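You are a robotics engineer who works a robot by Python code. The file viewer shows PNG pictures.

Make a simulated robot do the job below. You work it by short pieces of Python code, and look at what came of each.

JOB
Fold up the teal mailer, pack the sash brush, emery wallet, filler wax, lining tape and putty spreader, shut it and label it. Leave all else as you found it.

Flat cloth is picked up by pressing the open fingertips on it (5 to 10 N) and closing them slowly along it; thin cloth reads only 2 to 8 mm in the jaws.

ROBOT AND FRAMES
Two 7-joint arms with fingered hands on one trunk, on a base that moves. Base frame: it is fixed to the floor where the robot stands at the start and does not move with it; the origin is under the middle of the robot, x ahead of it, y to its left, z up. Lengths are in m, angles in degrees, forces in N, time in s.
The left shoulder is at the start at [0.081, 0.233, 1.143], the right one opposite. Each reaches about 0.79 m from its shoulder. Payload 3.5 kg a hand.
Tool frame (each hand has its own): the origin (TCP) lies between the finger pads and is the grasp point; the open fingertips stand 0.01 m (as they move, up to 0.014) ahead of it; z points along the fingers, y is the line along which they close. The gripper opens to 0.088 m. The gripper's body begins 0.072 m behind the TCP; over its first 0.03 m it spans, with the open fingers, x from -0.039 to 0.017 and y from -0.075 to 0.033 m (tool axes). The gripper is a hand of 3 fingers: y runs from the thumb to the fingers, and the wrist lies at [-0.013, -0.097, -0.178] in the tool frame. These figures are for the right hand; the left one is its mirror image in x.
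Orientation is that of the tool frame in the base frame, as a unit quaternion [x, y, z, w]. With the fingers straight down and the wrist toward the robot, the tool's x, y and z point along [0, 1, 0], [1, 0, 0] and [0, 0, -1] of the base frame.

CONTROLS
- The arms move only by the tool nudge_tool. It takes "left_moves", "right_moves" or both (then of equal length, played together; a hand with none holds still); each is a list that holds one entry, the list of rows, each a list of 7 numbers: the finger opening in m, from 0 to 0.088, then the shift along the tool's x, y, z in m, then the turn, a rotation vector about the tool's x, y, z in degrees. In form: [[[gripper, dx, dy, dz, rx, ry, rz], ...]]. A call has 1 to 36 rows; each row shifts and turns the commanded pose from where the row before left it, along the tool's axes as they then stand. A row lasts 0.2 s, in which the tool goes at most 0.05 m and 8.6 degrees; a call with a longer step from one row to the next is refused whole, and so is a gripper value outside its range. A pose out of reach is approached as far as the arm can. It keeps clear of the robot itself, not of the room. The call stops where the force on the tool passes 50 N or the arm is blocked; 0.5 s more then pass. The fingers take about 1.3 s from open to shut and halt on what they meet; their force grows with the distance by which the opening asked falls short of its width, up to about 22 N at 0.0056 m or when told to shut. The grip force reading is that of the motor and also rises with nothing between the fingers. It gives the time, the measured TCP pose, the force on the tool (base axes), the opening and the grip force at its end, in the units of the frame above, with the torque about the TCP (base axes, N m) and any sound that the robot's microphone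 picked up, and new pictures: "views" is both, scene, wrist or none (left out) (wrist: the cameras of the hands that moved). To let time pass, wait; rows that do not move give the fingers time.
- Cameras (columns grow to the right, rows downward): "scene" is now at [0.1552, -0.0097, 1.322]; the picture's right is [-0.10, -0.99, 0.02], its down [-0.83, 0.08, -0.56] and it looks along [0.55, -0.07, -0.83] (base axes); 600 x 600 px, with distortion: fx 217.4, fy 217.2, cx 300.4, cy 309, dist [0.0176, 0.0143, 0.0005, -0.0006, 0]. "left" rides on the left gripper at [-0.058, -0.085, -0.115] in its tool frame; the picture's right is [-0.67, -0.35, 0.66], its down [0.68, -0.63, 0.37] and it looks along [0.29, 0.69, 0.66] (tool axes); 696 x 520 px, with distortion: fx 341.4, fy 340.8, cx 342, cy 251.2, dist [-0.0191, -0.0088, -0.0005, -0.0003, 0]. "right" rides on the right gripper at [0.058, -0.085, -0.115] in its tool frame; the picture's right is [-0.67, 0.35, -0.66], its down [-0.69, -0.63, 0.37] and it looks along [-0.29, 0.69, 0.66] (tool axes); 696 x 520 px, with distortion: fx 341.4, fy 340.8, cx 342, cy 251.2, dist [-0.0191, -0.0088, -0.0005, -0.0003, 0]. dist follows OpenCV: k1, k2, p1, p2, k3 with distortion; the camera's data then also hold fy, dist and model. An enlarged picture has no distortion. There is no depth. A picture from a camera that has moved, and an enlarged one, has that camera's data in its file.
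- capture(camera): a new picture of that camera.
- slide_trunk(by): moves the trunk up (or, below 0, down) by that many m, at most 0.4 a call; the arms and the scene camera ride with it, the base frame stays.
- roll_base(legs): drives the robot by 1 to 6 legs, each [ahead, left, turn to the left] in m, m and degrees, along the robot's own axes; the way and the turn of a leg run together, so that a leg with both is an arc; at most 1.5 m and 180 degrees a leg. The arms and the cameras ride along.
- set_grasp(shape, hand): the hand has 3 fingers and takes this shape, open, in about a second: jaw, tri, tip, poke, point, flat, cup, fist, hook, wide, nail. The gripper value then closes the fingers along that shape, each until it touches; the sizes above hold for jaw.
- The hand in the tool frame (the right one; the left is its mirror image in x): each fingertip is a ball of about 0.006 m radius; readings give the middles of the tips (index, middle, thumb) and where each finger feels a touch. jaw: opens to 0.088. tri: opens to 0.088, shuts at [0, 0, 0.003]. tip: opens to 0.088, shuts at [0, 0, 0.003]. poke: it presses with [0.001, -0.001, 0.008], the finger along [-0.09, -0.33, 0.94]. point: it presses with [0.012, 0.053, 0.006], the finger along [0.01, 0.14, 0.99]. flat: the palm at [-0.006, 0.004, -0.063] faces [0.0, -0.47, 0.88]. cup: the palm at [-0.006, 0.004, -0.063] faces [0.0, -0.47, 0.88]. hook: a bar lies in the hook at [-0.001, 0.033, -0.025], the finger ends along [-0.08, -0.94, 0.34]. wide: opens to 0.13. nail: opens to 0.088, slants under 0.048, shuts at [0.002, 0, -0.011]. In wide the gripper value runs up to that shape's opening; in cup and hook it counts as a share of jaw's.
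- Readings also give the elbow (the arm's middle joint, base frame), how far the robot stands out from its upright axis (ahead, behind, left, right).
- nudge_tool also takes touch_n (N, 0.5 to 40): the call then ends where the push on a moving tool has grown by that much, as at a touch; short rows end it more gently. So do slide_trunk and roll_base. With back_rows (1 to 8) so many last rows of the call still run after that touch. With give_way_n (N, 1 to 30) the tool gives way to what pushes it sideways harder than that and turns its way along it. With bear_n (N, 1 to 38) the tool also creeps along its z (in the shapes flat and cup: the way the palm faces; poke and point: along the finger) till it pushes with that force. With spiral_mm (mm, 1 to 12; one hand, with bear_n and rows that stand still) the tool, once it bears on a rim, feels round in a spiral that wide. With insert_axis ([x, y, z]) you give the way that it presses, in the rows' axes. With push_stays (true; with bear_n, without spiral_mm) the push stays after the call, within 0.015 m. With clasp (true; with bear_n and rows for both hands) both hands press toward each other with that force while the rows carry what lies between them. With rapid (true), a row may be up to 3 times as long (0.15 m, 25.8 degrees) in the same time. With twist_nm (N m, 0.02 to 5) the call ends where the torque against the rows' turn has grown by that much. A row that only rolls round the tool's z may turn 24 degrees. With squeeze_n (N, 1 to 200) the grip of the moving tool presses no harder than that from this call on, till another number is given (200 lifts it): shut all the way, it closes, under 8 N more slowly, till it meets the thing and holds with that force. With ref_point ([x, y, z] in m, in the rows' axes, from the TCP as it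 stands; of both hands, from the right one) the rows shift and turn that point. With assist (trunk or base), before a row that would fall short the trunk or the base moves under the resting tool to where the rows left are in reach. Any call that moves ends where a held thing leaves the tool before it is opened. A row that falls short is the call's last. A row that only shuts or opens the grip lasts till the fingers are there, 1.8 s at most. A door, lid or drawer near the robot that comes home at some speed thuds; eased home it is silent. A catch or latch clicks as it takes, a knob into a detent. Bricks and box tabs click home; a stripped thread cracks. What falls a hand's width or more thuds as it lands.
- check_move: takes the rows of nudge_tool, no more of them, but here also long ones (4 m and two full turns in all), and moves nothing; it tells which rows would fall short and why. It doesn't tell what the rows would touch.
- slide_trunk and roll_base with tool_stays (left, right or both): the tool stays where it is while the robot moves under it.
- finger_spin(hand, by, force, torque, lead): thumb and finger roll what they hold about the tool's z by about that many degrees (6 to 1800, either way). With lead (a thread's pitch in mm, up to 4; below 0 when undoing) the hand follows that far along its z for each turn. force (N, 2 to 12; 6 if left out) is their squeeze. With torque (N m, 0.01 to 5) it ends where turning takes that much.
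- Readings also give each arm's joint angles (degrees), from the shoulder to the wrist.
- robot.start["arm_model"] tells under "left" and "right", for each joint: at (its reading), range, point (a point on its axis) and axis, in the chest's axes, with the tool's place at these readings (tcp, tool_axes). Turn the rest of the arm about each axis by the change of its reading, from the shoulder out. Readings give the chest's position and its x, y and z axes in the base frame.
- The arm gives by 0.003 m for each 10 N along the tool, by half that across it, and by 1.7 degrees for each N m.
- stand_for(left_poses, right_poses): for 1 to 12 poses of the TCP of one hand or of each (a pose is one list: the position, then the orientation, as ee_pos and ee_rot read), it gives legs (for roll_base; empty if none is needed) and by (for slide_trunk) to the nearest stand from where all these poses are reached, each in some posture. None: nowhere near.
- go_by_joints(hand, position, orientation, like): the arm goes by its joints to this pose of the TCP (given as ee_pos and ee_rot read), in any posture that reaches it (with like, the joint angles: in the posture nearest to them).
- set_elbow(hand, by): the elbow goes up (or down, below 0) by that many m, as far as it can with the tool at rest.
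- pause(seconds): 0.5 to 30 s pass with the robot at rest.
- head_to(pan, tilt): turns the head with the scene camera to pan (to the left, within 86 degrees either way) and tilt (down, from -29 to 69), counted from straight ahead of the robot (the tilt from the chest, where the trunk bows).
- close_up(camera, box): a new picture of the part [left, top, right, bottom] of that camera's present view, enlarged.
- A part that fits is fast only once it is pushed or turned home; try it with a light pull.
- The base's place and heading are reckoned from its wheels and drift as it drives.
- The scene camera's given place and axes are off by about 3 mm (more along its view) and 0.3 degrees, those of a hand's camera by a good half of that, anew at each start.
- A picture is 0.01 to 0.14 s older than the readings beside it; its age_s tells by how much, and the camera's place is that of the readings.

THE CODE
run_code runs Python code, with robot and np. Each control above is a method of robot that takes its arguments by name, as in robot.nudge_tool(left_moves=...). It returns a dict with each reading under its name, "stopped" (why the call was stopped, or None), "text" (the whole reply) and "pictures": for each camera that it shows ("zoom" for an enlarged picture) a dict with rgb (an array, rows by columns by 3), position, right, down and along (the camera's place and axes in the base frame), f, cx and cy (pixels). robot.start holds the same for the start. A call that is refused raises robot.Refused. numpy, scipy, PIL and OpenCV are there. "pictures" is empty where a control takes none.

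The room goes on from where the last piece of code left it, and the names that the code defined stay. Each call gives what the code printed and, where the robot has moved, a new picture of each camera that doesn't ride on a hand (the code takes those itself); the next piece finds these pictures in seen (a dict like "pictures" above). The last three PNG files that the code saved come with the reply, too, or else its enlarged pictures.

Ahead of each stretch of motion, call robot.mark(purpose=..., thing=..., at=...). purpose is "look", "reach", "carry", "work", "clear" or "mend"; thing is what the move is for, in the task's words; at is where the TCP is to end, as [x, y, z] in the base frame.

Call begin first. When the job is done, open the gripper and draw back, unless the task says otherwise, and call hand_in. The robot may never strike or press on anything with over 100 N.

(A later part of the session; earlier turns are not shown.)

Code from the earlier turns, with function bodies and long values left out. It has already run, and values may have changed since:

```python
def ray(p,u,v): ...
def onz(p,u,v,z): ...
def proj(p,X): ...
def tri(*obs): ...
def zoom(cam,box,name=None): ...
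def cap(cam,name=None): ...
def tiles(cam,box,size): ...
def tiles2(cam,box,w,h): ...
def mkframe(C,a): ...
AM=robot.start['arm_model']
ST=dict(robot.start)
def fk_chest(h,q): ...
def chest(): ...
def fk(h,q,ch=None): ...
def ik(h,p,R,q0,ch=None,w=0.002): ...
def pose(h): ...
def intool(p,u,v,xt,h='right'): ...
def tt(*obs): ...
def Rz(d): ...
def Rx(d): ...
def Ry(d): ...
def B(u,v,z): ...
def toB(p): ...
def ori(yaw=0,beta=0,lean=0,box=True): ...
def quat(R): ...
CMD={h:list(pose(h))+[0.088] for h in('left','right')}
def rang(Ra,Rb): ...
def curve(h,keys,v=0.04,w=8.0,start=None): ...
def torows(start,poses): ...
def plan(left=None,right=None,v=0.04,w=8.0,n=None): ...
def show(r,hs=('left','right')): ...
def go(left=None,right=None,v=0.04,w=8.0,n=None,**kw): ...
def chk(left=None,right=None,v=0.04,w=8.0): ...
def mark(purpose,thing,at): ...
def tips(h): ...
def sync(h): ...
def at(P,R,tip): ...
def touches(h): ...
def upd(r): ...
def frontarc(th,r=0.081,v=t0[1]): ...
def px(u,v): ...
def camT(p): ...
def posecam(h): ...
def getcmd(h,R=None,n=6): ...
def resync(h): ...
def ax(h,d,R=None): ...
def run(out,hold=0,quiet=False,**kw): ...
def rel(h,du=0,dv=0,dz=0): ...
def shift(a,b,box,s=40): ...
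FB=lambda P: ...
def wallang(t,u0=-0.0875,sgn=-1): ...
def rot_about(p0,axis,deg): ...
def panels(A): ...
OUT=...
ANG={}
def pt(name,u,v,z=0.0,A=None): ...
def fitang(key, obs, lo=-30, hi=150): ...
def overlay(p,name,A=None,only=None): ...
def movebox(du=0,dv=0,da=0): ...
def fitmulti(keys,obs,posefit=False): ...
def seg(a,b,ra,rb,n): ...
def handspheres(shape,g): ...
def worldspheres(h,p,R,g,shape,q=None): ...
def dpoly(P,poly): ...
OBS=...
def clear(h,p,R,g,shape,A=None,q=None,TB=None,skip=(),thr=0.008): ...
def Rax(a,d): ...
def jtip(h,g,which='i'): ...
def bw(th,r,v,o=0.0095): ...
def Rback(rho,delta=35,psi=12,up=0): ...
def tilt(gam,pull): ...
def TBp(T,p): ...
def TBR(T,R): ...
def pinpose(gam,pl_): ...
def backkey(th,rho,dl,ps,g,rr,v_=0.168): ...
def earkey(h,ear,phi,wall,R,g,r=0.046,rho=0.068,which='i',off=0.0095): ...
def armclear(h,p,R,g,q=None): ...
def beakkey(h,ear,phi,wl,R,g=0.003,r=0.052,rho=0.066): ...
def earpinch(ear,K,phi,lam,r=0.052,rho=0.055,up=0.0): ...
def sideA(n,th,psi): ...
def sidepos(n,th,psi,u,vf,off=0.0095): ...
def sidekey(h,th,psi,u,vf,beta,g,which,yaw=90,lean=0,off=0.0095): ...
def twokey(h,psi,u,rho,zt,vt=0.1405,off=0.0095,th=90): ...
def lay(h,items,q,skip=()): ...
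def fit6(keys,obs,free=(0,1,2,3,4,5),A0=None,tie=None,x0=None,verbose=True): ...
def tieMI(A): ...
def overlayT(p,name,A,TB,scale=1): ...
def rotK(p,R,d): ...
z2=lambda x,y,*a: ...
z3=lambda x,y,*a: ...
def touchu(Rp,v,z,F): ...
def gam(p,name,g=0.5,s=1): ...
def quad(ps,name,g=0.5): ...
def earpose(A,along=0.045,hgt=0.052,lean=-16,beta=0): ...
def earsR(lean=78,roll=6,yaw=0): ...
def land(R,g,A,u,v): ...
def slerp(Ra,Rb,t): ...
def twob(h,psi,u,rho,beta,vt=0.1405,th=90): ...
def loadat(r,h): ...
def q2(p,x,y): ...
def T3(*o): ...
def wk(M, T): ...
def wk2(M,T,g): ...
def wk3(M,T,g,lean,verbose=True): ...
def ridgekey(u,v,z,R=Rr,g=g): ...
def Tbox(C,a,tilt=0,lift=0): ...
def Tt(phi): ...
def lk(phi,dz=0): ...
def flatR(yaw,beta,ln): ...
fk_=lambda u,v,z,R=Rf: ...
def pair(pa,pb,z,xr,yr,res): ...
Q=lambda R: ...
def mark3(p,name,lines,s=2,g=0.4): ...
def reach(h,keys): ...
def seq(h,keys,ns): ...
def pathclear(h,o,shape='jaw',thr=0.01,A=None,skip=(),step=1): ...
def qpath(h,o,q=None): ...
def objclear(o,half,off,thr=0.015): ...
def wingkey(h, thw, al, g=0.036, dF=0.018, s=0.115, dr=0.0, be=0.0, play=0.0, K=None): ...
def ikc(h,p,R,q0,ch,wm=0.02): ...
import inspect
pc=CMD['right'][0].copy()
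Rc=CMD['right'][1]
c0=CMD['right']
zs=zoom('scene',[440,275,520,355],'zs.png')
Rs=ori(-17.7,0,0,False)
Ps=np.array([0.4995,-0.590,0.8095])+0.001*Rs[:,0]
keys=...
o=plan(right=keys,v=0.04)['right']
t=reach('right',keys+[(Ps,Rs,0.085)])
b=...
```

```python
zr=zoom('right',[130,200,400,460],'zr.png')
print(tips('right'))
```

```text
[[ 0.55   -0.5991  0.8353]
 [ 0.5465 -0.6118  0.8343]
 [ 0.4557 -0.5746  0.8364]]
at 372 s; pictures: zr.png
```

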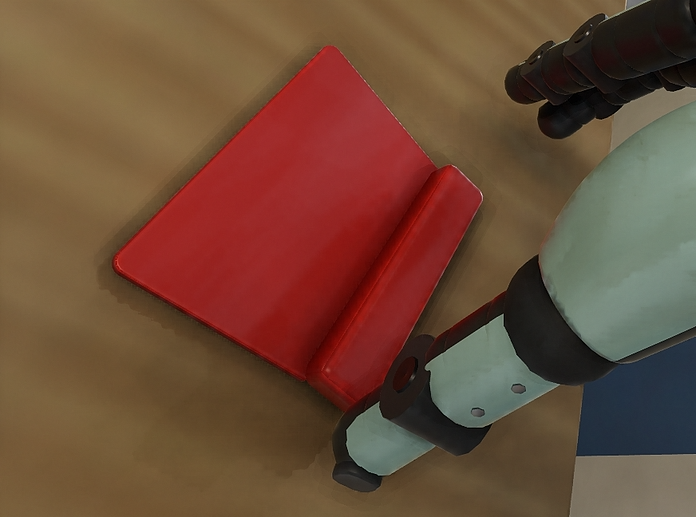

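```python
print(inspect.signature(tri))
for nm,(x,y,z) in dict(blade_far=(330,44,0.802),blade_near=(111,266,0.802),ridge_near_bl=(307,381,0.800),ridge_far_bl=(437,168,0.803)).items():
    print(nm,onz(zr,x,y,z))
for z in(0.808,0.810,0.812):
    print(z,[onz(zr,x,y,z).round(4)[:2] for x,y in((452,164),(485,197),(322,374))])
p,R=pose('right')
for z in(0.808,0.810):
    print(z,[((onz(zr,x,y,z)-p)@R).round(4)[:2] for x,y in((452,164),(485,197),(322,374))])
print(((onz(zr,307,381,0.8)-p)@R).round(4),((onz(zr,437,168,0.803)-p)@R).round(4))
# check of the hand camera against the fingertips
for t in tips('right'):
    d=t-zr['position']; print(zr['cx']+zr['f']*(d@zr['right'])/(d@zr['along']),zr['cy']+zr['f']*(d@zr['down'])/(d@zr['along']))
```

```text
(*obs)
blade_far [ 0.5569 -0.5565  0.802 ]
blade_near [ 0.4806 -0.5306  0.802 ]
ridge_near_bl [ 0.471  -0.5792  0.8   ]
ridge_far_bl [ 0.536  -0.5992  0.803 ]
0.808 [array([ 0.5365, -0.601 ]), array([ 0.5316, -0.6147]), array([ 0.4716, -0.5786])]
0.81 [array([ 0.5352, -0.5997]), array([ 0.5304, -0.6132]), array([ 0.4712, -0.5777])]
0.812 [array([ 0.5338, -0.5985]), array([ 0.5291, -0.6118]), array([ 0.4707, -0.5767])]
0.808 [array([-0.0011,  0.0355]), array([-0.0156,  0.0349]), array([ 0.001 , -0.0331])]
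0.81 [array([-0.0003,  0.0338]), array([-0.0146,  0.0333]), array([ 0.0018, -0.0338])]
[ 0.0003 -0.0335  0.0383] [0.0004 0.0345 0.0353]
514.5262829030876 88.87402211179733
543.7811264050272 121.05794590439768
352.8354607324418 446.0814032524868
at 372 s; pictures: none, as the robot has not moved
```

```python
p,R=pose('right'); e=p-CMD['right'][0]; print(e)
Rs=ori(-17.7,0.7,0,False)
T=p+R@np.array([-0.003,-0.0015,0]); T[2]=0.8095
r=go(right=[(T-e+[0,0,0.012],Rs,0.085),(T-e,Rs,0.085)],v=0.006,touch_n=3)
print(T,tips('right'),touches('right'))
zr=zoom('right',[130,170,420,460],'zr.png')
```

```text
[ 0.0016 -0.0001 -0.0009]
  right err mm [ 1.3 -0.4 -1.7] cmd-target [ 0.2  0.1 -0.1] deg 0.2
t 373.6 stopped: None
  right pos [0.5001, -0.5925, 0.8087] box [ 0.034  -0.6002  0.0057] F [-0.3  0.3 -0.4] gap 0.0845 gf 0.0 q [18.7, 30.9, 47.1, 89.5, 68.8, -103.2, 1.7] elb [0.2434, -0.3573, 0.8798]
  > right joints allow a turn about the tool's z of: [170.0, -90.0]
[ 0.5006 -0.5919  0.8095] [[ 0.5471 -0.6026  0.8064]
 [ 0.5436 -0.6153  0.8054]
 [ 0.4531 -0.5772  0.8061]] []
at 374 s; pictures: scene, zr.png
```

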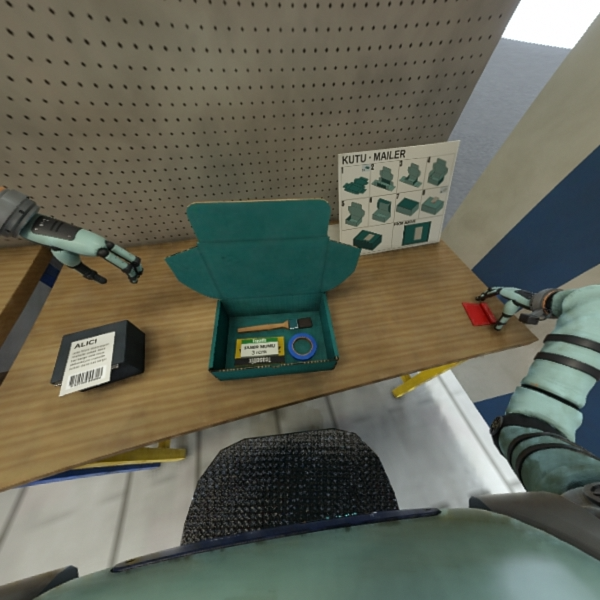

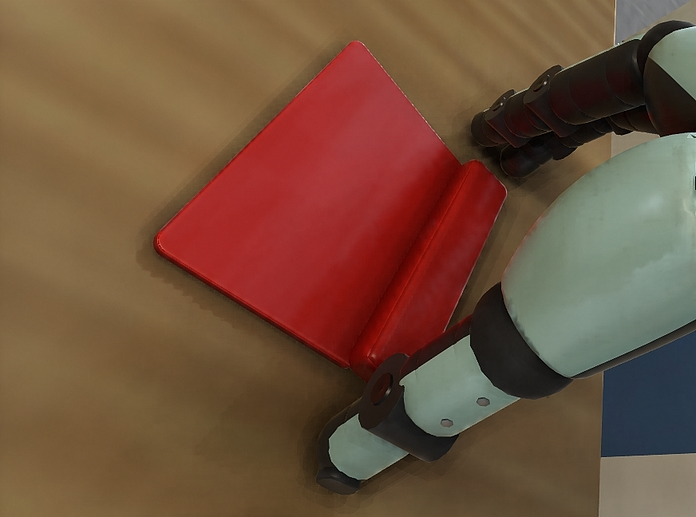

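```python
p,R=pose('right')
for z in(0.808,0.810):
    print(z,[((onz(zr,x,y,z)-p)@R).round(4)[:2] for x,y in((477,159),(508,192),(366,358),(489,128),(519,162))])
print(((onz(zr,350,368,0.8)-p)@R).round(4),((onz(zr,462,165,0.803)-p)@R).round(4), ((onz(zr,489,128,0.8064)-p)@R).round(4),((onz(zr,519,162,0.8054)-p)@R).round(4))
```

```text
0.808 [array([0.0017, 0.0378]), array([-0.0129,  0.0373]), array([ 0.0036, -0.0319]), array([0.0029, 0.0519]), array([-0.0122,  0.051 ])]
0.81 [array([0.0026, 0.0357]), array([-0.0117,  0.0353]), array([ 0.0046, -0.0328]), array([0.0038, 0.0496]), array([-0.011 ,  0.0486])]
[ 0.0023 -0.0324  0.0083] [0.0029 0.0365 0.0062] [0.0021 0.0538 0.0031] [-0.0138  0.054   0.004 ]
at 374 s; pictures: none, as the robot has not moved
```

```python
p=CMD['right'][0]+np.array([0,0,0.0016])
r=run({'right':[(p,Rs,0.072),(p,Rs,0.052)]},hold=3,squeeze_n=10)
print(tips('right'))
zr=zoom('right',[130,170,420,460],'zr.png')
```

```text
right err mm [ 1.   1.6 -0.4] cmd-target [-0.1  0.2  0.2] deg 0.32
t 375.2 stopped: None
  right pos [0.5003, -0.5905, 0.8116] box [ 0.0338 -0.5982  0.0086] F [ 0.5 -0.1  0.4] gap 0.067 gf 9.4 q [18.7, 31.0, 47.0, 89.9, 69.1, -103.6, 2.3] elb [0.2434, -0.3573, 0.8798]
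  > left_mean force: [-0.17, -0.06, -0.01]
  > right_mean force: [0.2, -0.24, 0.28]
  > right_touch: [[0.0047, 0.0314, 0.0029], [-0.0086, 0.0311, 0.0031], [0.0006, -0.0372, 0.0011]]
  > right joints allow a turn about the tool's z of: [170.0, -90.0]
[[ 0.5349 -0.5971  0.8089]
 [ 0.5319 -0.6091  0.8088]
 [ 0.4619 -0.5781  0.8074]]
at 375 s; pictures: scene, zr.png
```

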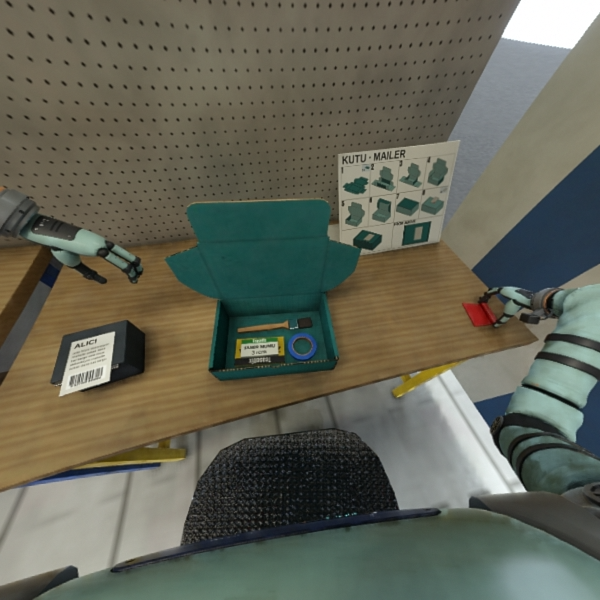

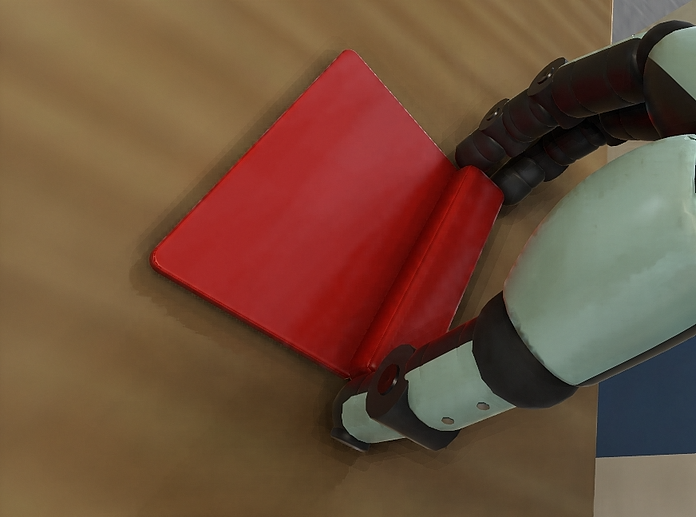

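```python
p0=CMD['right'][0]; g=0.052
Pp=B(-0.021,-0.081,0.030)
keys=[(p0+[0,0,0.012],Rs,g),(p0+[0,0.005,0.05],Rs,g),(B(0.02,-0.42,0.12),ori(-3,-3),g),(B(-0.012,-0.22,0.135),ori(0,-7),g),(B(-0.021,-0.09,0.122),ori(0,-4),g),(B(-0.021,-0.081,0.10),ori(0,-2),g)]
o=seq('right',[keys[:1],keys[1:]],[2,17]); print(len(o))
pathclear('right',[(p,R,0.068) for p,R,g_ in o]+[(Pp,ori(0),0.08)],thr=0.02,skip=('base',))
objclear(o+[(Pp,ori(0),0.08)],np.array([0.031,0.039,0.006]),np.array([0.021,-0.003,0.006]))
print(reach('right',keys+[(Pp,ori(0),g)]))
Qs=qpath('right',o)[0]; print(Qs.round())
```

```text
19
right 0 [ 0.499 -0.592  0.818] [(8.7, 'mtip', 'table'), (9.7, 'itip', 'table'), (14.8, 'ttip', 'table')] 0.0
right 1 [ 0.499 -0.592  0.824] [(14.7, 'mtip', 'table'), (15.7, 'itip', 'table'), (19.7, 'ttip', 'table')] 0.0
right 19 [ 0.561 -0.074  0.833] [(14.0, 'ttip', 'F'), (16.4, 'tmid', 'F')] 0.0
right q end [  55.   37.  -66.  132.   68. -132.  136.]
0 [(0.005, 'table')]
1 [(0.011, 'table')]
every row is in reach
[[  19.   32.   47.   90.   69. -104.    3.]
 [  19.   32.   47.   90.   70. -105.    4.]
 [  20.   35.   46.   94.   75. -112.   11.]
 [  20.   36.   45.   97.   78. -117.   17.]
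 [  19.   36.   42.  103.   81. -121.   25.]
 [  18.   36.   38.  110.   85. -126.   35.]
 [  17.   37.   33.  117.   88. -129.   46.]
 [  17.   39.   28.  123.   90. -132.   56.]
 [  17.   41.   22.  127.   93. -134.   65.]
 [  18.   44.   16.  131.   95. -136.   75.]
 [  21.   47.   10.  135.   97. -137.   85.]
 [  25.   50.    2.  138.  100. -139.   95.]
 [  31.   53.   -7.  140.  102. -140.  105.]
 [  38.   53.  -17.  141.  104. -142.  115.]
 [  46.   52.  -27.  142.  106. -144.  126.]
 [  54.   49.  -38.  142.  106. -147.  137.]
 [  61.   44.  -47.  140.  106. -149.  146.]
 [  65.   40.  -53.  137.  105. -151.  151.]
 [  62.   36.  -56.  136.   96. -152.  150.]]
at 375 s; pictures: scene
```

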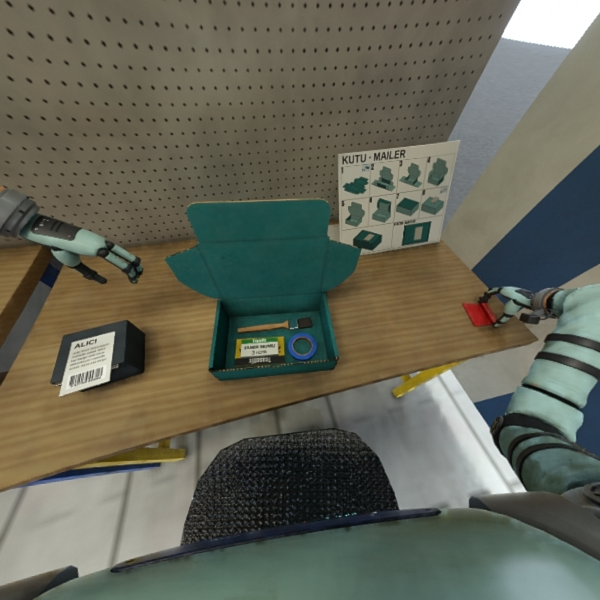

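```python
mark('carry','putty spreader',Pp)
r=run({'right':o[:3]},quiet=True)
print(ST['right_finger_gap'],ST['right_grasp_force'],len(touches('right')))
if ST['right_finger_gap']>0.06 and len(touches('right'))>=2 and not r['stopped']:
    r=run({'right':o[3:]})
b=cap('right','r.png')
```

```text
0.0671 9.9 3
  right err mm [-1.9 -1.5  3.7] cmd-target [-1.3 -0.3  2.9] deg 0.5
t 380.6 stopped: None
  right pos [0.5587, -0.075, 0.9067] box [-0.0229 -0.0825  0.1037] F [-0.1  1.  -0.2] gap 0.0667 gf 9.8 q [70.3, 40.8, -63.3, 137.8, 94.1, -140.7, 150.9] elb [0.4548, -0.3493, 1.0352]
  > right_touch: [[0.005, 0.0323, 0.0032], [-0.009, 0.0319, 0.0033], [0.0005, -0.0365, 0.0007]]
  > right joints allow a turn about the tool's z of: [10.0, -180.0]
at 381 s; pictures: scene, r.png
```

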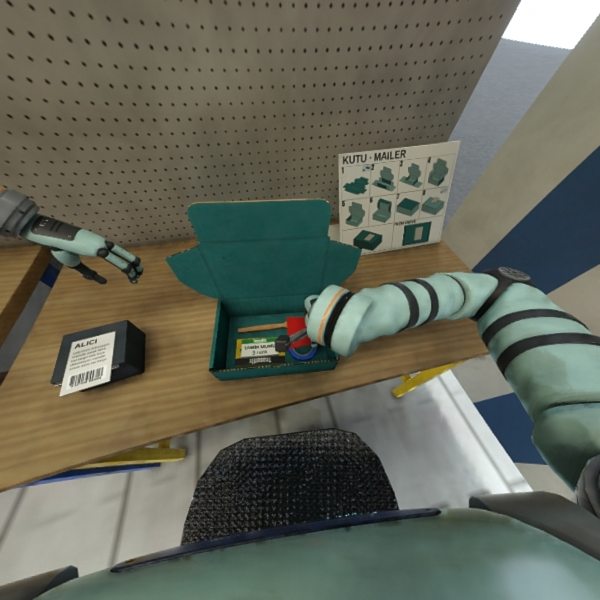

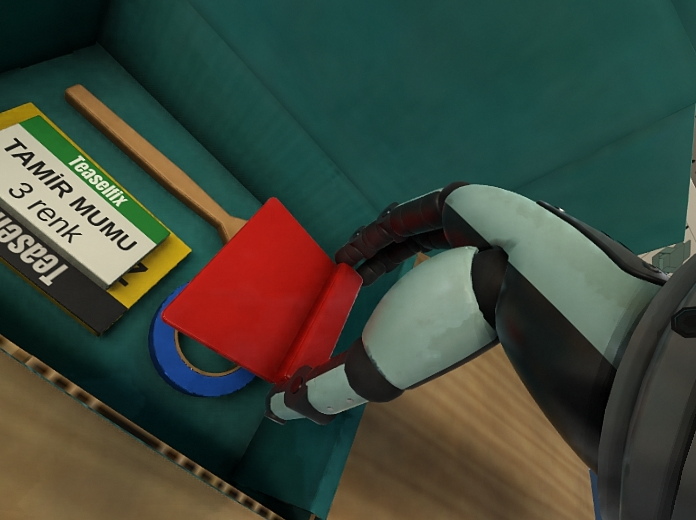

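```python
r=go(right=[(B(-0.021,-0.079,0.07),ori(0),g),(B(-0.021,-0.079,0.042),ori(0),g)],v=0.02)
r=go(right=[(B(-0.021,-0.079,0.020),ori(0),g)],v=0.004,touch_n=2)
b=cap('right','r.png')
```

```text
right err mm [-0.7 -0.1 -0.4] cmd-target [ 0.7  0.7 -0.2] deg 0.12
t 381.8 stopped: None
  right pos [0.5606, -0.0719, 0.8446] box [-0.0217 -0.0791  0.0416] F [ 0.4  0.1 -1.2] gap 0.0667 gf 9.7 q [58.8, 37.5, -67.1, 133.7, 72.9, -134.3, 140.8] elb [0.4243, -0.3421, 0.9771]
  > right_touch: [[0.0051, 0.0318, 0.0031], [-0.0093, 0.0322, 0.0026], [-0.0003, -0.0357, 0.001]]
  > right joints allow a turn about the tool's z of: [10.0, -340.0]
  right err mm [0.7 0.7 1.8] cmd-target [0.2 0.2 3.4] deg 0.24
t 383.7 stopped: stopped in row 6 (right hand): the force on the tool changed by as much as was asked; the commanded pose now lies on the row's line, as far along as the tool got
  right pos [0.5622, -0.0715, 0.8248] box [-0.0203 -0.0783  0.0218] F [ 0.1 -0.5  0.6] gap 0.067 gf 10.1 q [56.7, 37.4, -68.8, 131.9, 66.6, -130.0, 137.5] elb [0.415, -0.3474, 0.9659]
  > right_touch: [[0.0046, 0.0318, 0.0034], [-0.0088, 0.0322, 0.0034], [-0.0001, -0.0355, 0.0013]]
  > right joints allow a turn about the tool's z of: [10.0, -330.0]
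  > stopped in row 6 (right hand): the force on the tool changed by as much as was asked; the commanded pose now lies on the row's line, as far along as the tool got
at 384 s; pictures: scene, r.png
```

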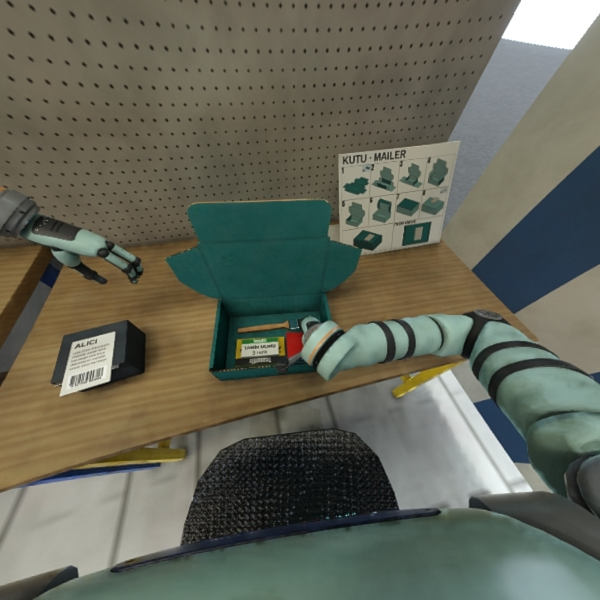

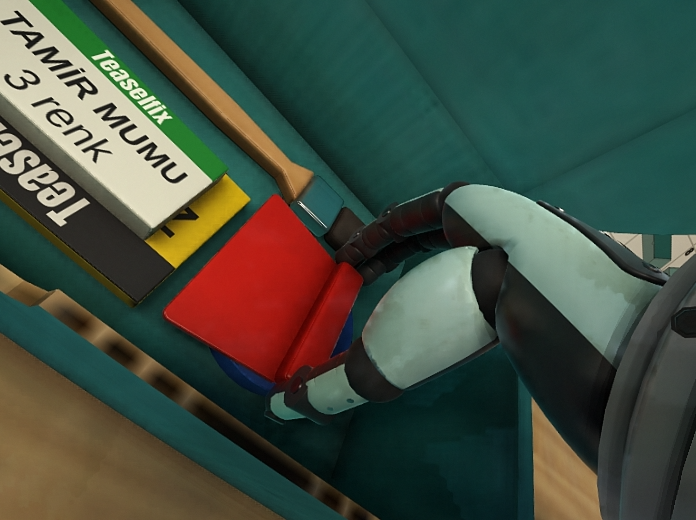

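```python
pc=CMD['right'][0].copy(); Rc=CMD['right'][1]
mark('clear','putty spreader',B(-0.021,-0.09,0.125))
o=[(pc,Rc,0.07),(pc,Rc,0.08),(pc,Rc,0.08)]
c0=CMD['right']; CMD['right']=list(o[-1])
o+=plan(right=[(pc+[0,0,0.05],ori(0),0.08),(B(-0.021,-0.09,0.125),ori(0,-4),0.07)],v=0.028)['right']; CMD['right']=c0
r=run({'right':o},squeeze_n=200)
b=cap('right','r.png')
Z2=zoom('scene',[150,180,380,410],'z2.png')
```

```text
right err mm [-2.3  0.4  2.7] cmd-target [-0.4 -0.5 -0.3] deg 0.35
t 386.2 stopped: None
  right pos [0.5568, -0.0818, 0.9307] box [-0.0233 -0.0896  0.1277] F [-0.6  0.4  0. ] gap 0.0708 gf 0.1 q [75.1, 44.3, -61.4, 138.4, 100.9, -137.5, 150.1] elb [0.4562, -0.3623, 1.0663]
  > right joints allow a turn about the tool's z of: [20.0, -160.0]
at 386 s; pictures: scene, r.png, z2.png
```

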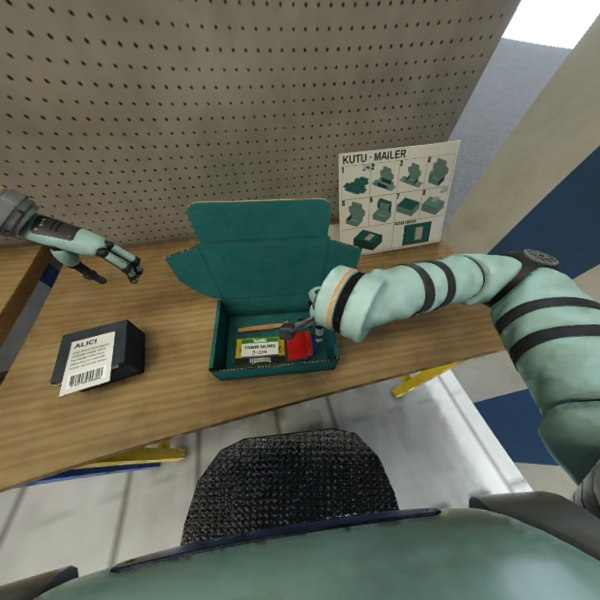

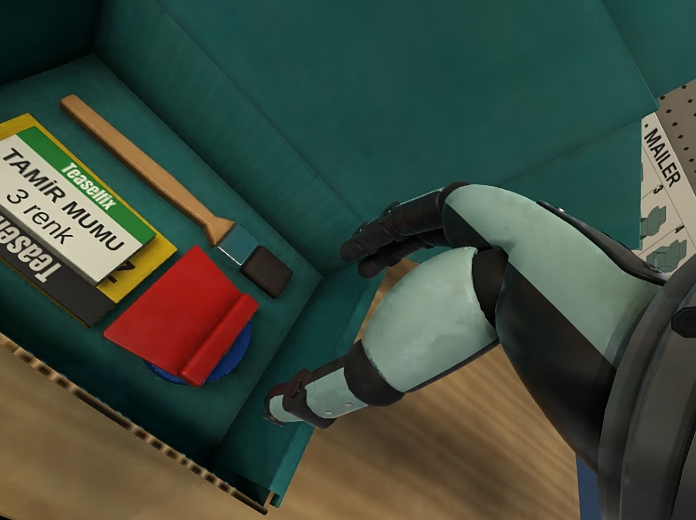

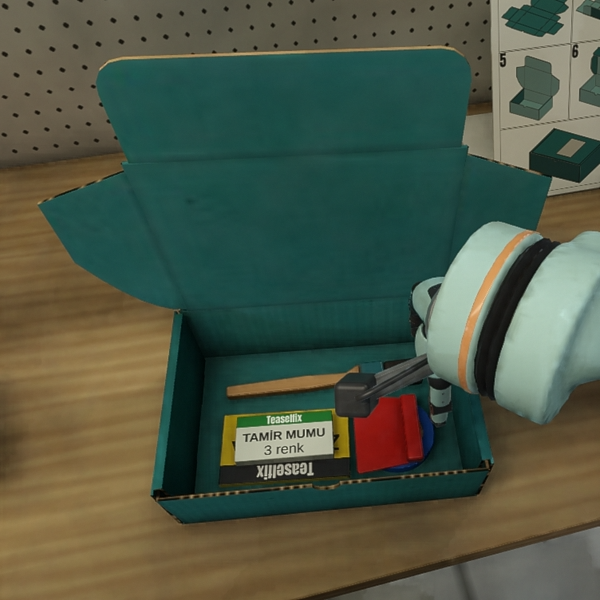

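```python
zc=zoom('scene',[330,135,465,265],'zc.png')
print({k:np.round(v,4).tolist() for k,v in OUT.items() if k in('lid','tuck','WL','WR','F','K')})
print(OBS)
```

```text
{'F': [[-0.0875, -0.13], [-0.0875, 0.13], [-0.168, 0.13], [-0.168, -0.13]], 'K': [[0.0875, -0.13], [0.0875, 0.13], [0.168, 0.13], [0.168, -0.13]], 'lid': [[0.168, -0.122], [0.168, 0.122], [0.338, 0.122], [0.338, -0.122]], 'tuck': [[0.338, -0.118], [0.338, 0.118], [0.398, 0.118], [0.409, 0.113], [0.414, 0.102], [0.414, -0.102], [0.409, -0.113], [0.398, -0.118]], 'WL': [[0.17, 0.122], [0.174, 0.139], [0.186, 0.157], [0.21, 0.176], [0.243, 0.194], [0.307, 0.194], [0.331, 0.122]], 'WR': [[0.17, -0.122], [0.174, -0.139], [0.186, -0.157], [0.21, -0.176], [0.243, -0.194], [0.307, -0.194], [0.331, -0.122]]}
{'disp': ([0.615, 0.312, 0.8], [0.728, 0.43, 0.874]), 'peg': ([1.05, -1, 0.8], [1.2, 1, 2]), 'table': ([0.475, -0.65, 0.75], [1.1, 0.6, 0.8]), 'label': ([0.58, 0.33, 0.865], [0.7, 0.415, 0.885]), 'card0': ([np.float64(0.817), -0.42, np.float64(0.8)], [1.02, -0.283, np.float64(0.8400000000000001)]), 'cardb0': ([np.float64(0.7899999999999999), -0.7, np.float64(0.8)], [1.02, -0.42, np.float64(0.8400000000000001)]), 'card1': ([np.float64(0.84), -0.42, np.float64(0.8400000000000001)], [1.02, -0.283, np.float64(0.8800000000000001)]), 'cardb1': ([np.float64(0.813), -0.7, np.float64(0.8400000000000001)], [1.02, -0.42, np.float64(0.8800000000000001)]), 'card2': ([np.float64(0.863), -0.42, np.float64(0.8800000000000001)], [1.02, -0.283, np.float64(0.9200000000000002)]), 'cardb2': ([np.float64(0.836), -0.7, np.float64(0.8800000000000001)], [1.02, -0.42, np.float64(0.9200000000000002)]), 'card3': ([np.float64(0.886), -0.42, np.float64(0.9200000000000002)], [1.02, -0.283, np.float64(0.9600000000000002)]), 'cardb3': ([np.float64(0.859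), -0.7, np.float64(0.9200000000000002)], [1.02, -0.42, np.float64(0.9600000000000002)]), 'card4': ([np.float64(0.909), -0.42, np.float64(0.9600000000000002)], [1.02, -0.283, np.float64(1.0000000000000002)]), 'cardb4': ([np.float64(0.882), -0.7, np.float64(0.9600000000000002)], [1.02, -0.42, np.float64(1.0000000000000002)]), 'card5': ([np.float64(0.932), -0.42, np.float64(1.0000000000000002)], [1.02, -0.283, np.float64(1.0400000000000003)]), 'cardb5': ([np.float64(0.905), -0.7, np.float64(1.0000000000000002)], [1.02, -0.42, np.float64(1.0400000000000003)]), 'card6': ([np.float64(0.9550000000000001), -0.42, np.float64(1.0400000000000003)], [1.02, -0.283, np.float64(1.0800000000000003)]), 'cardb6': ([np.float64(0.928), -0.7, np.float64(1.0400000000000003)], [1.02, -0.42, np.float64(1.0800000000000003)])}
at 386 s; pictures: zc.png
```

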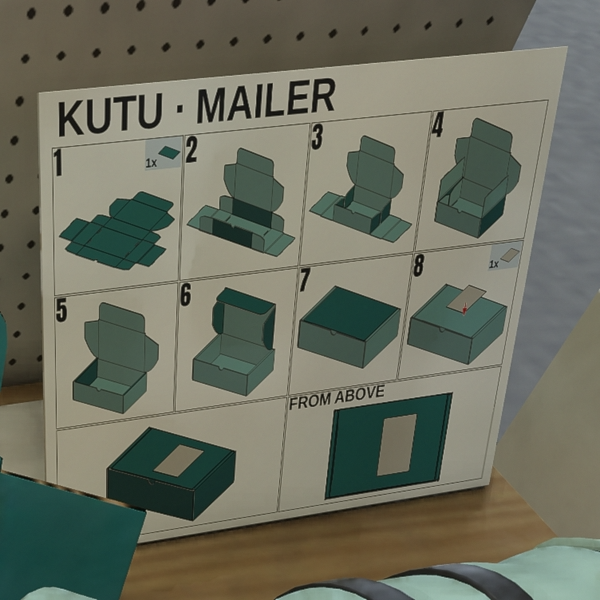

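```python
def lidA(al,th,wing=90.0):
    A=dict(ANG); A['lid']=al+(90-A['K']); A['tuck']=th; A['WL']=A['WR']=wing; return A
def t1key(h,al,th,be,d=0.066,v0=0.0,g=0.0):
    A=lidA(al,th); P=B(*pt('tuck',0.338+d,v0,0,A)); R=ori(0,be)
    return (at(P,R,np.array([0,0,0.003])),R,g),A
def t2key(h,al,th,be,d=0.05,v0=0.0,g=0.06):
    A=lidA(al,th); P=B(*pt('tuck',0.338+d,v0,-0.0082,A)); R=ori(0,be)
    return (at(P,R,jtip(h,g,'t')),R,g),A
def w1path(h,be_frac=0.0):
    K=[wingkey(h,2,0,s=0.17,play=0.006),wingkey(h,2,0)]+[wingkey(h,t,0) for t in(20,40,60,80,98)]+[wingkey(h,98,a) for a in(10,20,30,36)]+[wingkey(h,88,34,s=0.17)]
    return K
def margins(h,path,ch,q0):
    q=q0; Qs=[]; em=0
    for p,R,g in path:
        q,e=ikc(h,p,R,q,ch); Qs.append(q); em=max(em,e)
    Qs=np.array(Qs); rg=np.array(AM[h]['range'])
    return Qs,np.minimum(Qs-rg[:,0],rg[:,1]-Qs).min(0),em
c0,A0=chest(); U=Rz(-12.6)[:,0]
for db,dz in((0,0),(0.05,0.05),(0.08,0.0),(0.08,0.08),(0.10,0.05),(0.10,0.10),(0.13,0.08),(0.06,0.12)):
    ch=(c0-db*U+[0,0,dz],A0); print('db',db,'dz',dz)
    for h in('left','right'):
        q0=np.array(ST['left_joint angles'])*(1)
        if h=='right': q0=np.array([57,81,-33,99,151,-97,-28.])
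        Qs,m,em=margins(h,[k[0] for k in w1path(h)],ch,q0); print('  W1',h,m.round(),round(em,4),Qs[0].round(),Qs[-2].round())
    for h in('right',):
        P=[t1key(h,25,0,40)[0],t1key(h,26,30,60)[0],t1key(h,28,70,80)[0],t1key(h,30,105,95)[0]]
        Qs2,m,em=margins(h,P,ch,Qs[-1]); print('  T1',h,m.round(),round(em,4),Qs2[0].round(),Qs2[-1].round())
        P=[t2key(h,28,55,0)[0],t2key(h,35,103,0)[0],t2key(h,50,103,12)[0],t2key(h,68,103,25)[0]]
        Qs3,m,em=margins(h,P,ch,Qs2[-1]); print('  T2',h,m.round(),round(em,4),Qs3[0].round(),Qs3[-1].round())
```

```text
db 0 dz 0
  W1 left [59.  0. 94.  0.  0. 16. 73.] 0.0705 [  79.   56.  -39.   83.  164. -129.  -23.] [ -7. -23. -22. 144.   4. -69. -11.]
  W1 right [57.  0. 84.  0.  0. 32. 64.] 0.0578 [  84.   53.  -45.   81.  164. -124.  -24.] [ -9. -23. -31. 144.  -5. -71.  -4.]
  T1 right [90.  6. 73.  6. 78. 19. 60.] 0.0 [  49.  -17.  -44.  135.    6. -145.   76.] [ 24.  14. -72. 112. -86. -91. 112.]
  T2 right [ 85.   0.  89.  12. 124.   0.  81.] 0.0322 [  46.  -23.  -26.  125.   40. -164.   90.] [  19.   -5.  -58.  132.   -6. -125.   81.]
db 0.05 dz 0.05
  W1 left [72.  0. 91.  0.  2. 33. 85.] 0.0342 [  82.   49.  -46.   65.  162. -131.  -35.] [  6.  14. -22. 141.  12. -75.  28.]
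  W1 right [71.  0. 85.  0.  6. 35. 77.] 0.0217 [  82.   44.  -44.   66.  158. -129.  -32.] [ 11.  13. -30. 139.   5. -79.  37.]
  T1 right [91. 17. 79. 14. 78. 35. 46.] 0.0 [  45.   -6.  -43.  129.    4. -129.   78.] [ 26.  13. -68.  98. -86. -93. 126.]
  T2 right [ 91.   0.  92.  21. 121.   0.  80.] 0.0064 [  50.  -23.  -17.  113.   43. -164.   91.] [  25.    3.  -55.  123.   -2. -115.   88.]
db 0.08 dz 0.0
  W1 left [82. 15. 88.  0.  0. 15. 86.] 0.0189 [  88.   41.  -35.   51.  164. -149.  -23.] [ 20.  16. -18. 141.  23. -90.  36.]
  W1 right [79.  0. 83.  0.  0. 17. 78.] 0.0096 [  91.   37.  -38.   48.  164. -147.  -24.] [ 24.  15. -26. 139.  17. -93.  43.]
  T1 right [98. 17. 83. 14. 84. 29. 54.] 0.0 [  57.   -6.  -35.  125.   15. -135.   80.] [ 32.  14. -64. 104. -80. -88. 118.]
  T2 right [100.   0.  99.  21. 119.   0.  81.] 0.0118 [  62.  -23.   -7.  106.   45. -164.   88.] [  34.    1.  -48.  123.    9. -123.   87.]
db 0.08 dz 0.08
  W1 left [76. 39. 94.  1.  8. 28. 91.] 0.0 [  82.   41.  -43.   52.  156. -136.  -40.] [ 10.  21. -24. 133.   8. -68.  36.]
  W1 right [80. 37. 89.  2. 12. 30. 84.] 0.0 [  82.   37.  -41.   52.  152. -134.  -37.] [ 16.  22. -33. 131.   2. -73.  47.]
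  T1 right [92. 23. 81. 19. 78. 44. 37.] 0.0 [  45.   -0.  -44.  125.    3. -120.   80.] [ 28.  11. -65.  88. -86. -95. 135.]
  T2 right [83.  8. 74. 28. 82.  7. 40.] 0.0 [  52.  -15.  -18.  107.   48. -157.   93.] [  30.    8.  -55.  116.    0. -109.   92.]
db 0.1 dz 0.05
  W1 left [81. 41. 92.  2.  4. 19. 91.] 0.0 [  89.   36.  -42.   37.  160. -145.  -38.] [ 17.  23. -23. 133.  14. -75.  40.]
  W1 right [81. 39. 88.  4.  9. 21. 85.] 0.0 [  89.   32.  -38.   38.  155. -143.  -36.] [ 23.  23. -32. 131.   9. -80.  50.]
  T1 right [97. 23. 83. 19. 81. 41. 42.] 0.0 [  52.    0.  -39.  122.   10. -123.   81.] [ 31.  12. -64.  92. -83. -91. 130.]
  T2 right [78.  6. 74. 28. 78.  5. 33.] 0.0 [  59.  -17.  -12.  103.   48. -159.   91.] [  38.   10.  -54.  116.   11. -116.   97.]
db 0.1 dz 0.1
  W1 left [79. 45. 96.  6. 14. 24. 96.] 0.0 [  83.   34.  -37.   38.  150. -140.  -44.] [ 15.  29. -29. 127.   4. -64.  47.]
  W1 right [83. 43. 92.  8. 18. 26. 89.] 0.0 [  84.   30.  -35.   39.  146. -138.  -42.] [ 22.  29. -38. 125.  -0. -71.  58.]
  T1 right [93. 26. 83. 23. 78. 50. 31.] 0.0 [  45.    3.  -44.  121.    2. -114.   82.] [ 29.   9. -64.  80. -86. -96. 141.]
  T2 right [74. 33. 69. 33. 77. 39. 45.] 0.0 [  96.   34.  -77.  105.   87. -105.  126.] [  33.   10.  -56.  111.    1. -104.   95.]
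db 0.13 dz 0.08
  W1 left [72. 23. 87.  0.  1. 27. 18.] 0.1808 [  97.   28.  -60.   11.  163. -137.  -61.] [  51.    0.   42.    2.  162.  -92. -154.]
  W1 right [70.  0. 87.  0.  2. 30. 36.] 0.1817 [  98.   24.  -60.   11.  162. -134.  -60.] [ 65. -23. -20.   2. -75. -90. 136.]
  T1 right [98. 28. 85. 26. 80. 50. 33.] 0.0 [  51.    5.  -40.  117.    8. -114.   83.] [ 33.   9. -62.  80. -84. -93. 139.]
  T2 right [73. 35. 70. 35. 77. 42. 51.] 0.0 [  97.   33.  -74.   98.   87. -104.  119.] [  40.   12.  -54.  109.    9. -106.   98.]
db 0.06 dz 0.12
  W1 left [68. 39. 97.  2. 13. 36. 94.] 0.0 [  75.   43.  -42.   61.  151. -128.  -42.] [  4.  22. -27. 130.  -2. -58.  37.]
  W1 right [71. 38. 92.  4. 17. 38. 87.] 0.0 [  75.   39.  -41.   62.  147. -126.  -40.] [ 10.  23. -36. 128.  -8. -65.  49.]
  T1 right [87. 24. 80. 18. 76. 50. 29.] 0.0 [  37.    1.  -49.  126.   -6. -114.   80.] [  24.    9.  -67.   81.  -88. -100.  143.]
  T2 right [91. 13. 76. 28. 89. 11. 39.] 0.0 [  45.  -10.  -26.  111.   47. -153.   96.] [  25.    9.  -58.  113.   -7. -103.   94.]
at 386 s; pictures: none, as the robot has not moved
```

```python
mark('reach','teal mailer lid wings',wingkey('right',2,0)[0][0])
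r=upd(robot.slide_trunk(by=0.10)); show(r)
print(ST['chest position'],ST['chest axes'],ST['robot x, y, heading'])
for h in('left','right'):
    CMD[h][0],CMD[h][1]=pose(h); resync(h)
c0,A0=chest()
for db in(0.04,0.06,0.08,0.10):
    ch=(c0-db*U,A0); print('db',db)
    for h in('left','right'):
        q0=np.array([57,81,-33,99,151,-97,-28.])
        Qs,m,em=margins(h,[k[0] for k in w1path(h)],ch,q0); print('  W1',h,m.round(),round(em,4),Qs[0].round(),Qs[-2].round())
```

```text
t 388.0 stopped: None
  left pos [0.72, 0.2562, 1.1018] box [0.0614 0.2761 0.2988] F [-0.3 -0.1  0.3] gap 0.0398 gf 0.1 q [56.1, 72.9, -35.3, 89.9, 149.1, -102.7, -26.7] elb [0.5153, 0.5034, 1.2157]
  right pos [0.5595, -0.0828, 1.0268] box [-0.0204 -0.0899  0.2238] F [-0.5  0.3  0.4] gap 0.0707 gf 0.2 q [90.9, 49.7, -84.5, 132.1, 87.6, -103.0, 137.8] elb [0.4331, -0.3547, 1.272]
[0.1923, 0.0736, 1.2285] [[0.9734, -0.2195, -0.0652], [0.2199, 0.9755, -0.001], [0.0638, -0.0134, 0.9979]] [0.2, 0.0686, -12.6]
db 0.04
  W1 left [66. 39. 94.  2. 11. 33. 93.] 0.0 [  72.   40.  -42.   56.  153. -131.  -41.] [  2.  22. -28. 131.   2. -62.  38.]
  W1 right [69. 37. 90.  3. 15. 34. 86.] 0.0 [  73.   36.  -41.   57.  149. -130.  -39.] [  7.  23. -37. 129.  -4. -68.  49.]
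db 0.06
  W1 left [71. 43. 95.  5. 13. 27. 95.] 0.0 [  75.   35.  -40.   45.  151. -137.  -43.] [  7.  27. -31. 128.   2. -63.  45.]
  W1 right [74. 41. 91.  7. 17. 29. 89.] 0.0 [  76.   31.  -38.   45.  147. -135.  -42.] [ 13.  27. -39. 126.  -2. -69.  56.]
db 0.08
  W1 left [75. 48. 96.  9. 21. 20. 98.] 0.0 [  81.   27.  -31.   27.  143. -144.  -47.] [ 14.  32. -34. 124.   3. -64.  53.]
  W1 right [79. 46. 92. 10. 25. 23. 92.] 0.0 [  81.   24.  -29.   28.  139. -141.  -46.] [ 19.  31. -42. 122.  -0. -70.  62.]
db 0.1
  W1 left [80. 19. 84.  0.  2. 31. 10.] 0.1779 [  89.   25.  -63.   11.  162. -133.  -65.] [  44.   -4.   47.    2.  161.  -90. -162.]
  W1 right [79.  0. 57.  0.  3. 34. 17.] 0.1911 [  90.   22.  -63.   11.  161. -130.  -64.] [  49.  -20.   -5.    2. -113.  -88.  155.]
at 388 s; pictures: scene
```

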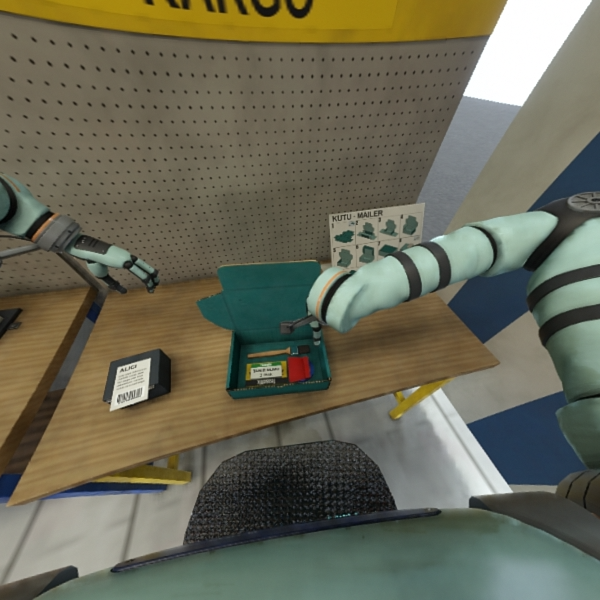

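```python
r=upd(robot.roll_base(legs=[[-0.07,0,0]])); show(r)
print(ST['chest position'],ST['robot x, y, heading'])
for h in('left','right'):
    CMD[h][0],CMD[h][1]=pose(h); resync(h)
Z2=zoom('scene',[185,235,365,415],'z2.png')
a=cap('left','l.png'); b=cap('right','r.png')
```

```text
t 389.6 stopped: None
  left pos [0.6474, 0.2737, 1.1045] box [-0.0133  0.2772  0.3015] F [ 0.4  0.9 -0.6] gap 0.0398 gf 0.2 q [56.1, 72.9, -35.3, 89.9, 149.2, -102.7, -26.7] elb [0.4446, 0.5196, 1.2162]
  right pos [0.4892, -0.0678, 1.0285] box [-0.0923 -0.0908  0.2255] F [ 0.1  0.7 -0.1] gap 0.0707 gf 0.0 q [91.0, 49.7, -84.5, 132.1, 87.6, -103.0, 137.8] elb [0.3655, -0.3391, 1.2736]
[0.1205, 0.0894, 1.2278] [0.1345, 0.0833, -12.7]
at 390 s; pictures: scene, z2.png, l.png, r.png
```

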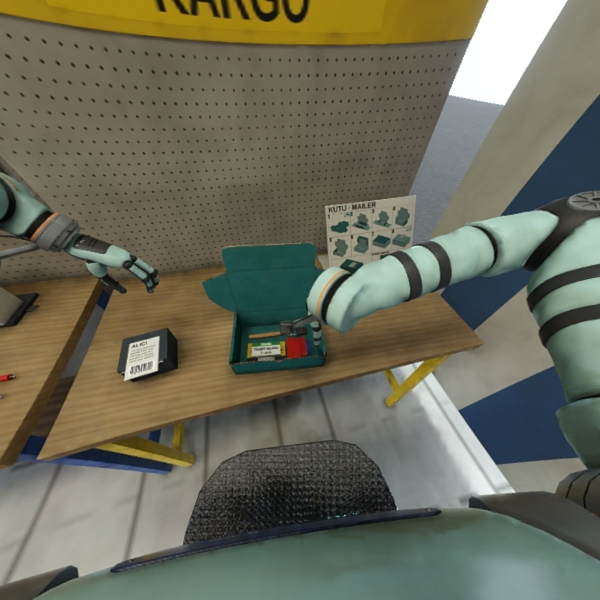

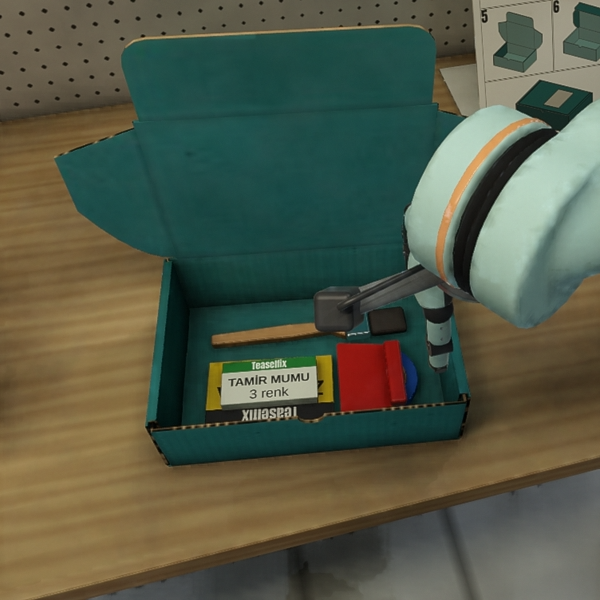

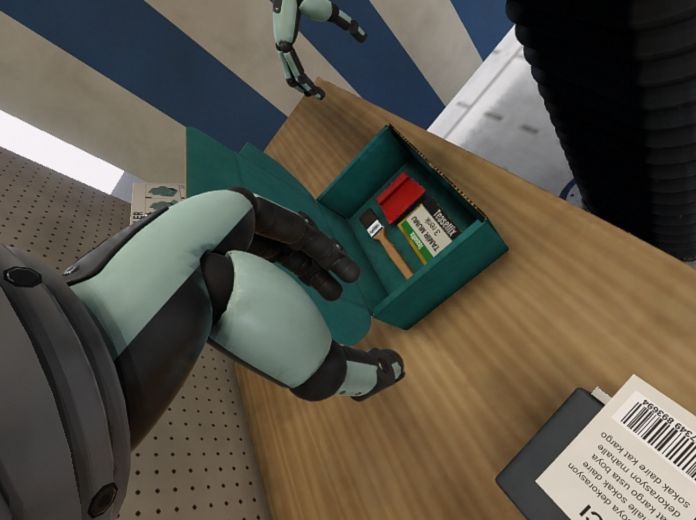

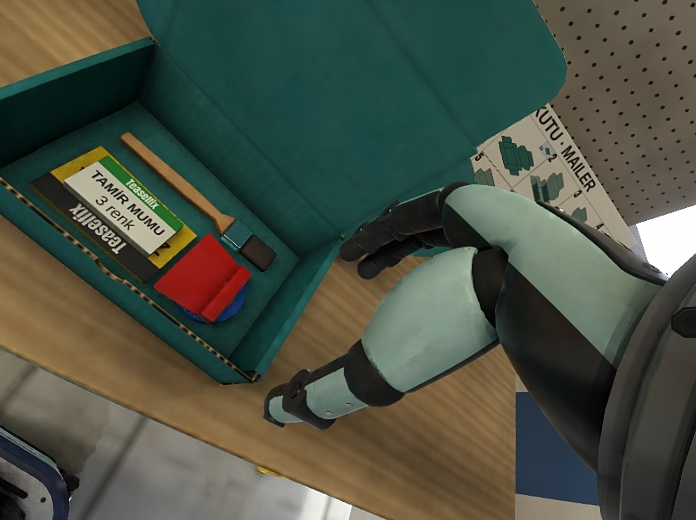

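```python
from PIL import Image
def big(pic,name,g=0.7,k=2):
    im=(255*(pic['rgb']/255.)**g).astype(np.uint8)
    Image.fromarray(im).resize((im.shape[1]*k,im.shape[0]*k),Image.BICUBIC).save(name)
ZL=zoom('left',[170,100,530,360]); ZR=zoom('right',[0,0,580,420])
big(Z2,'z2.png'); big(ZL,'zl.png'); big(ZR,'zr.png')
```

```text
at 390 s; pictures: z2.png, zl.png, zr.png
```

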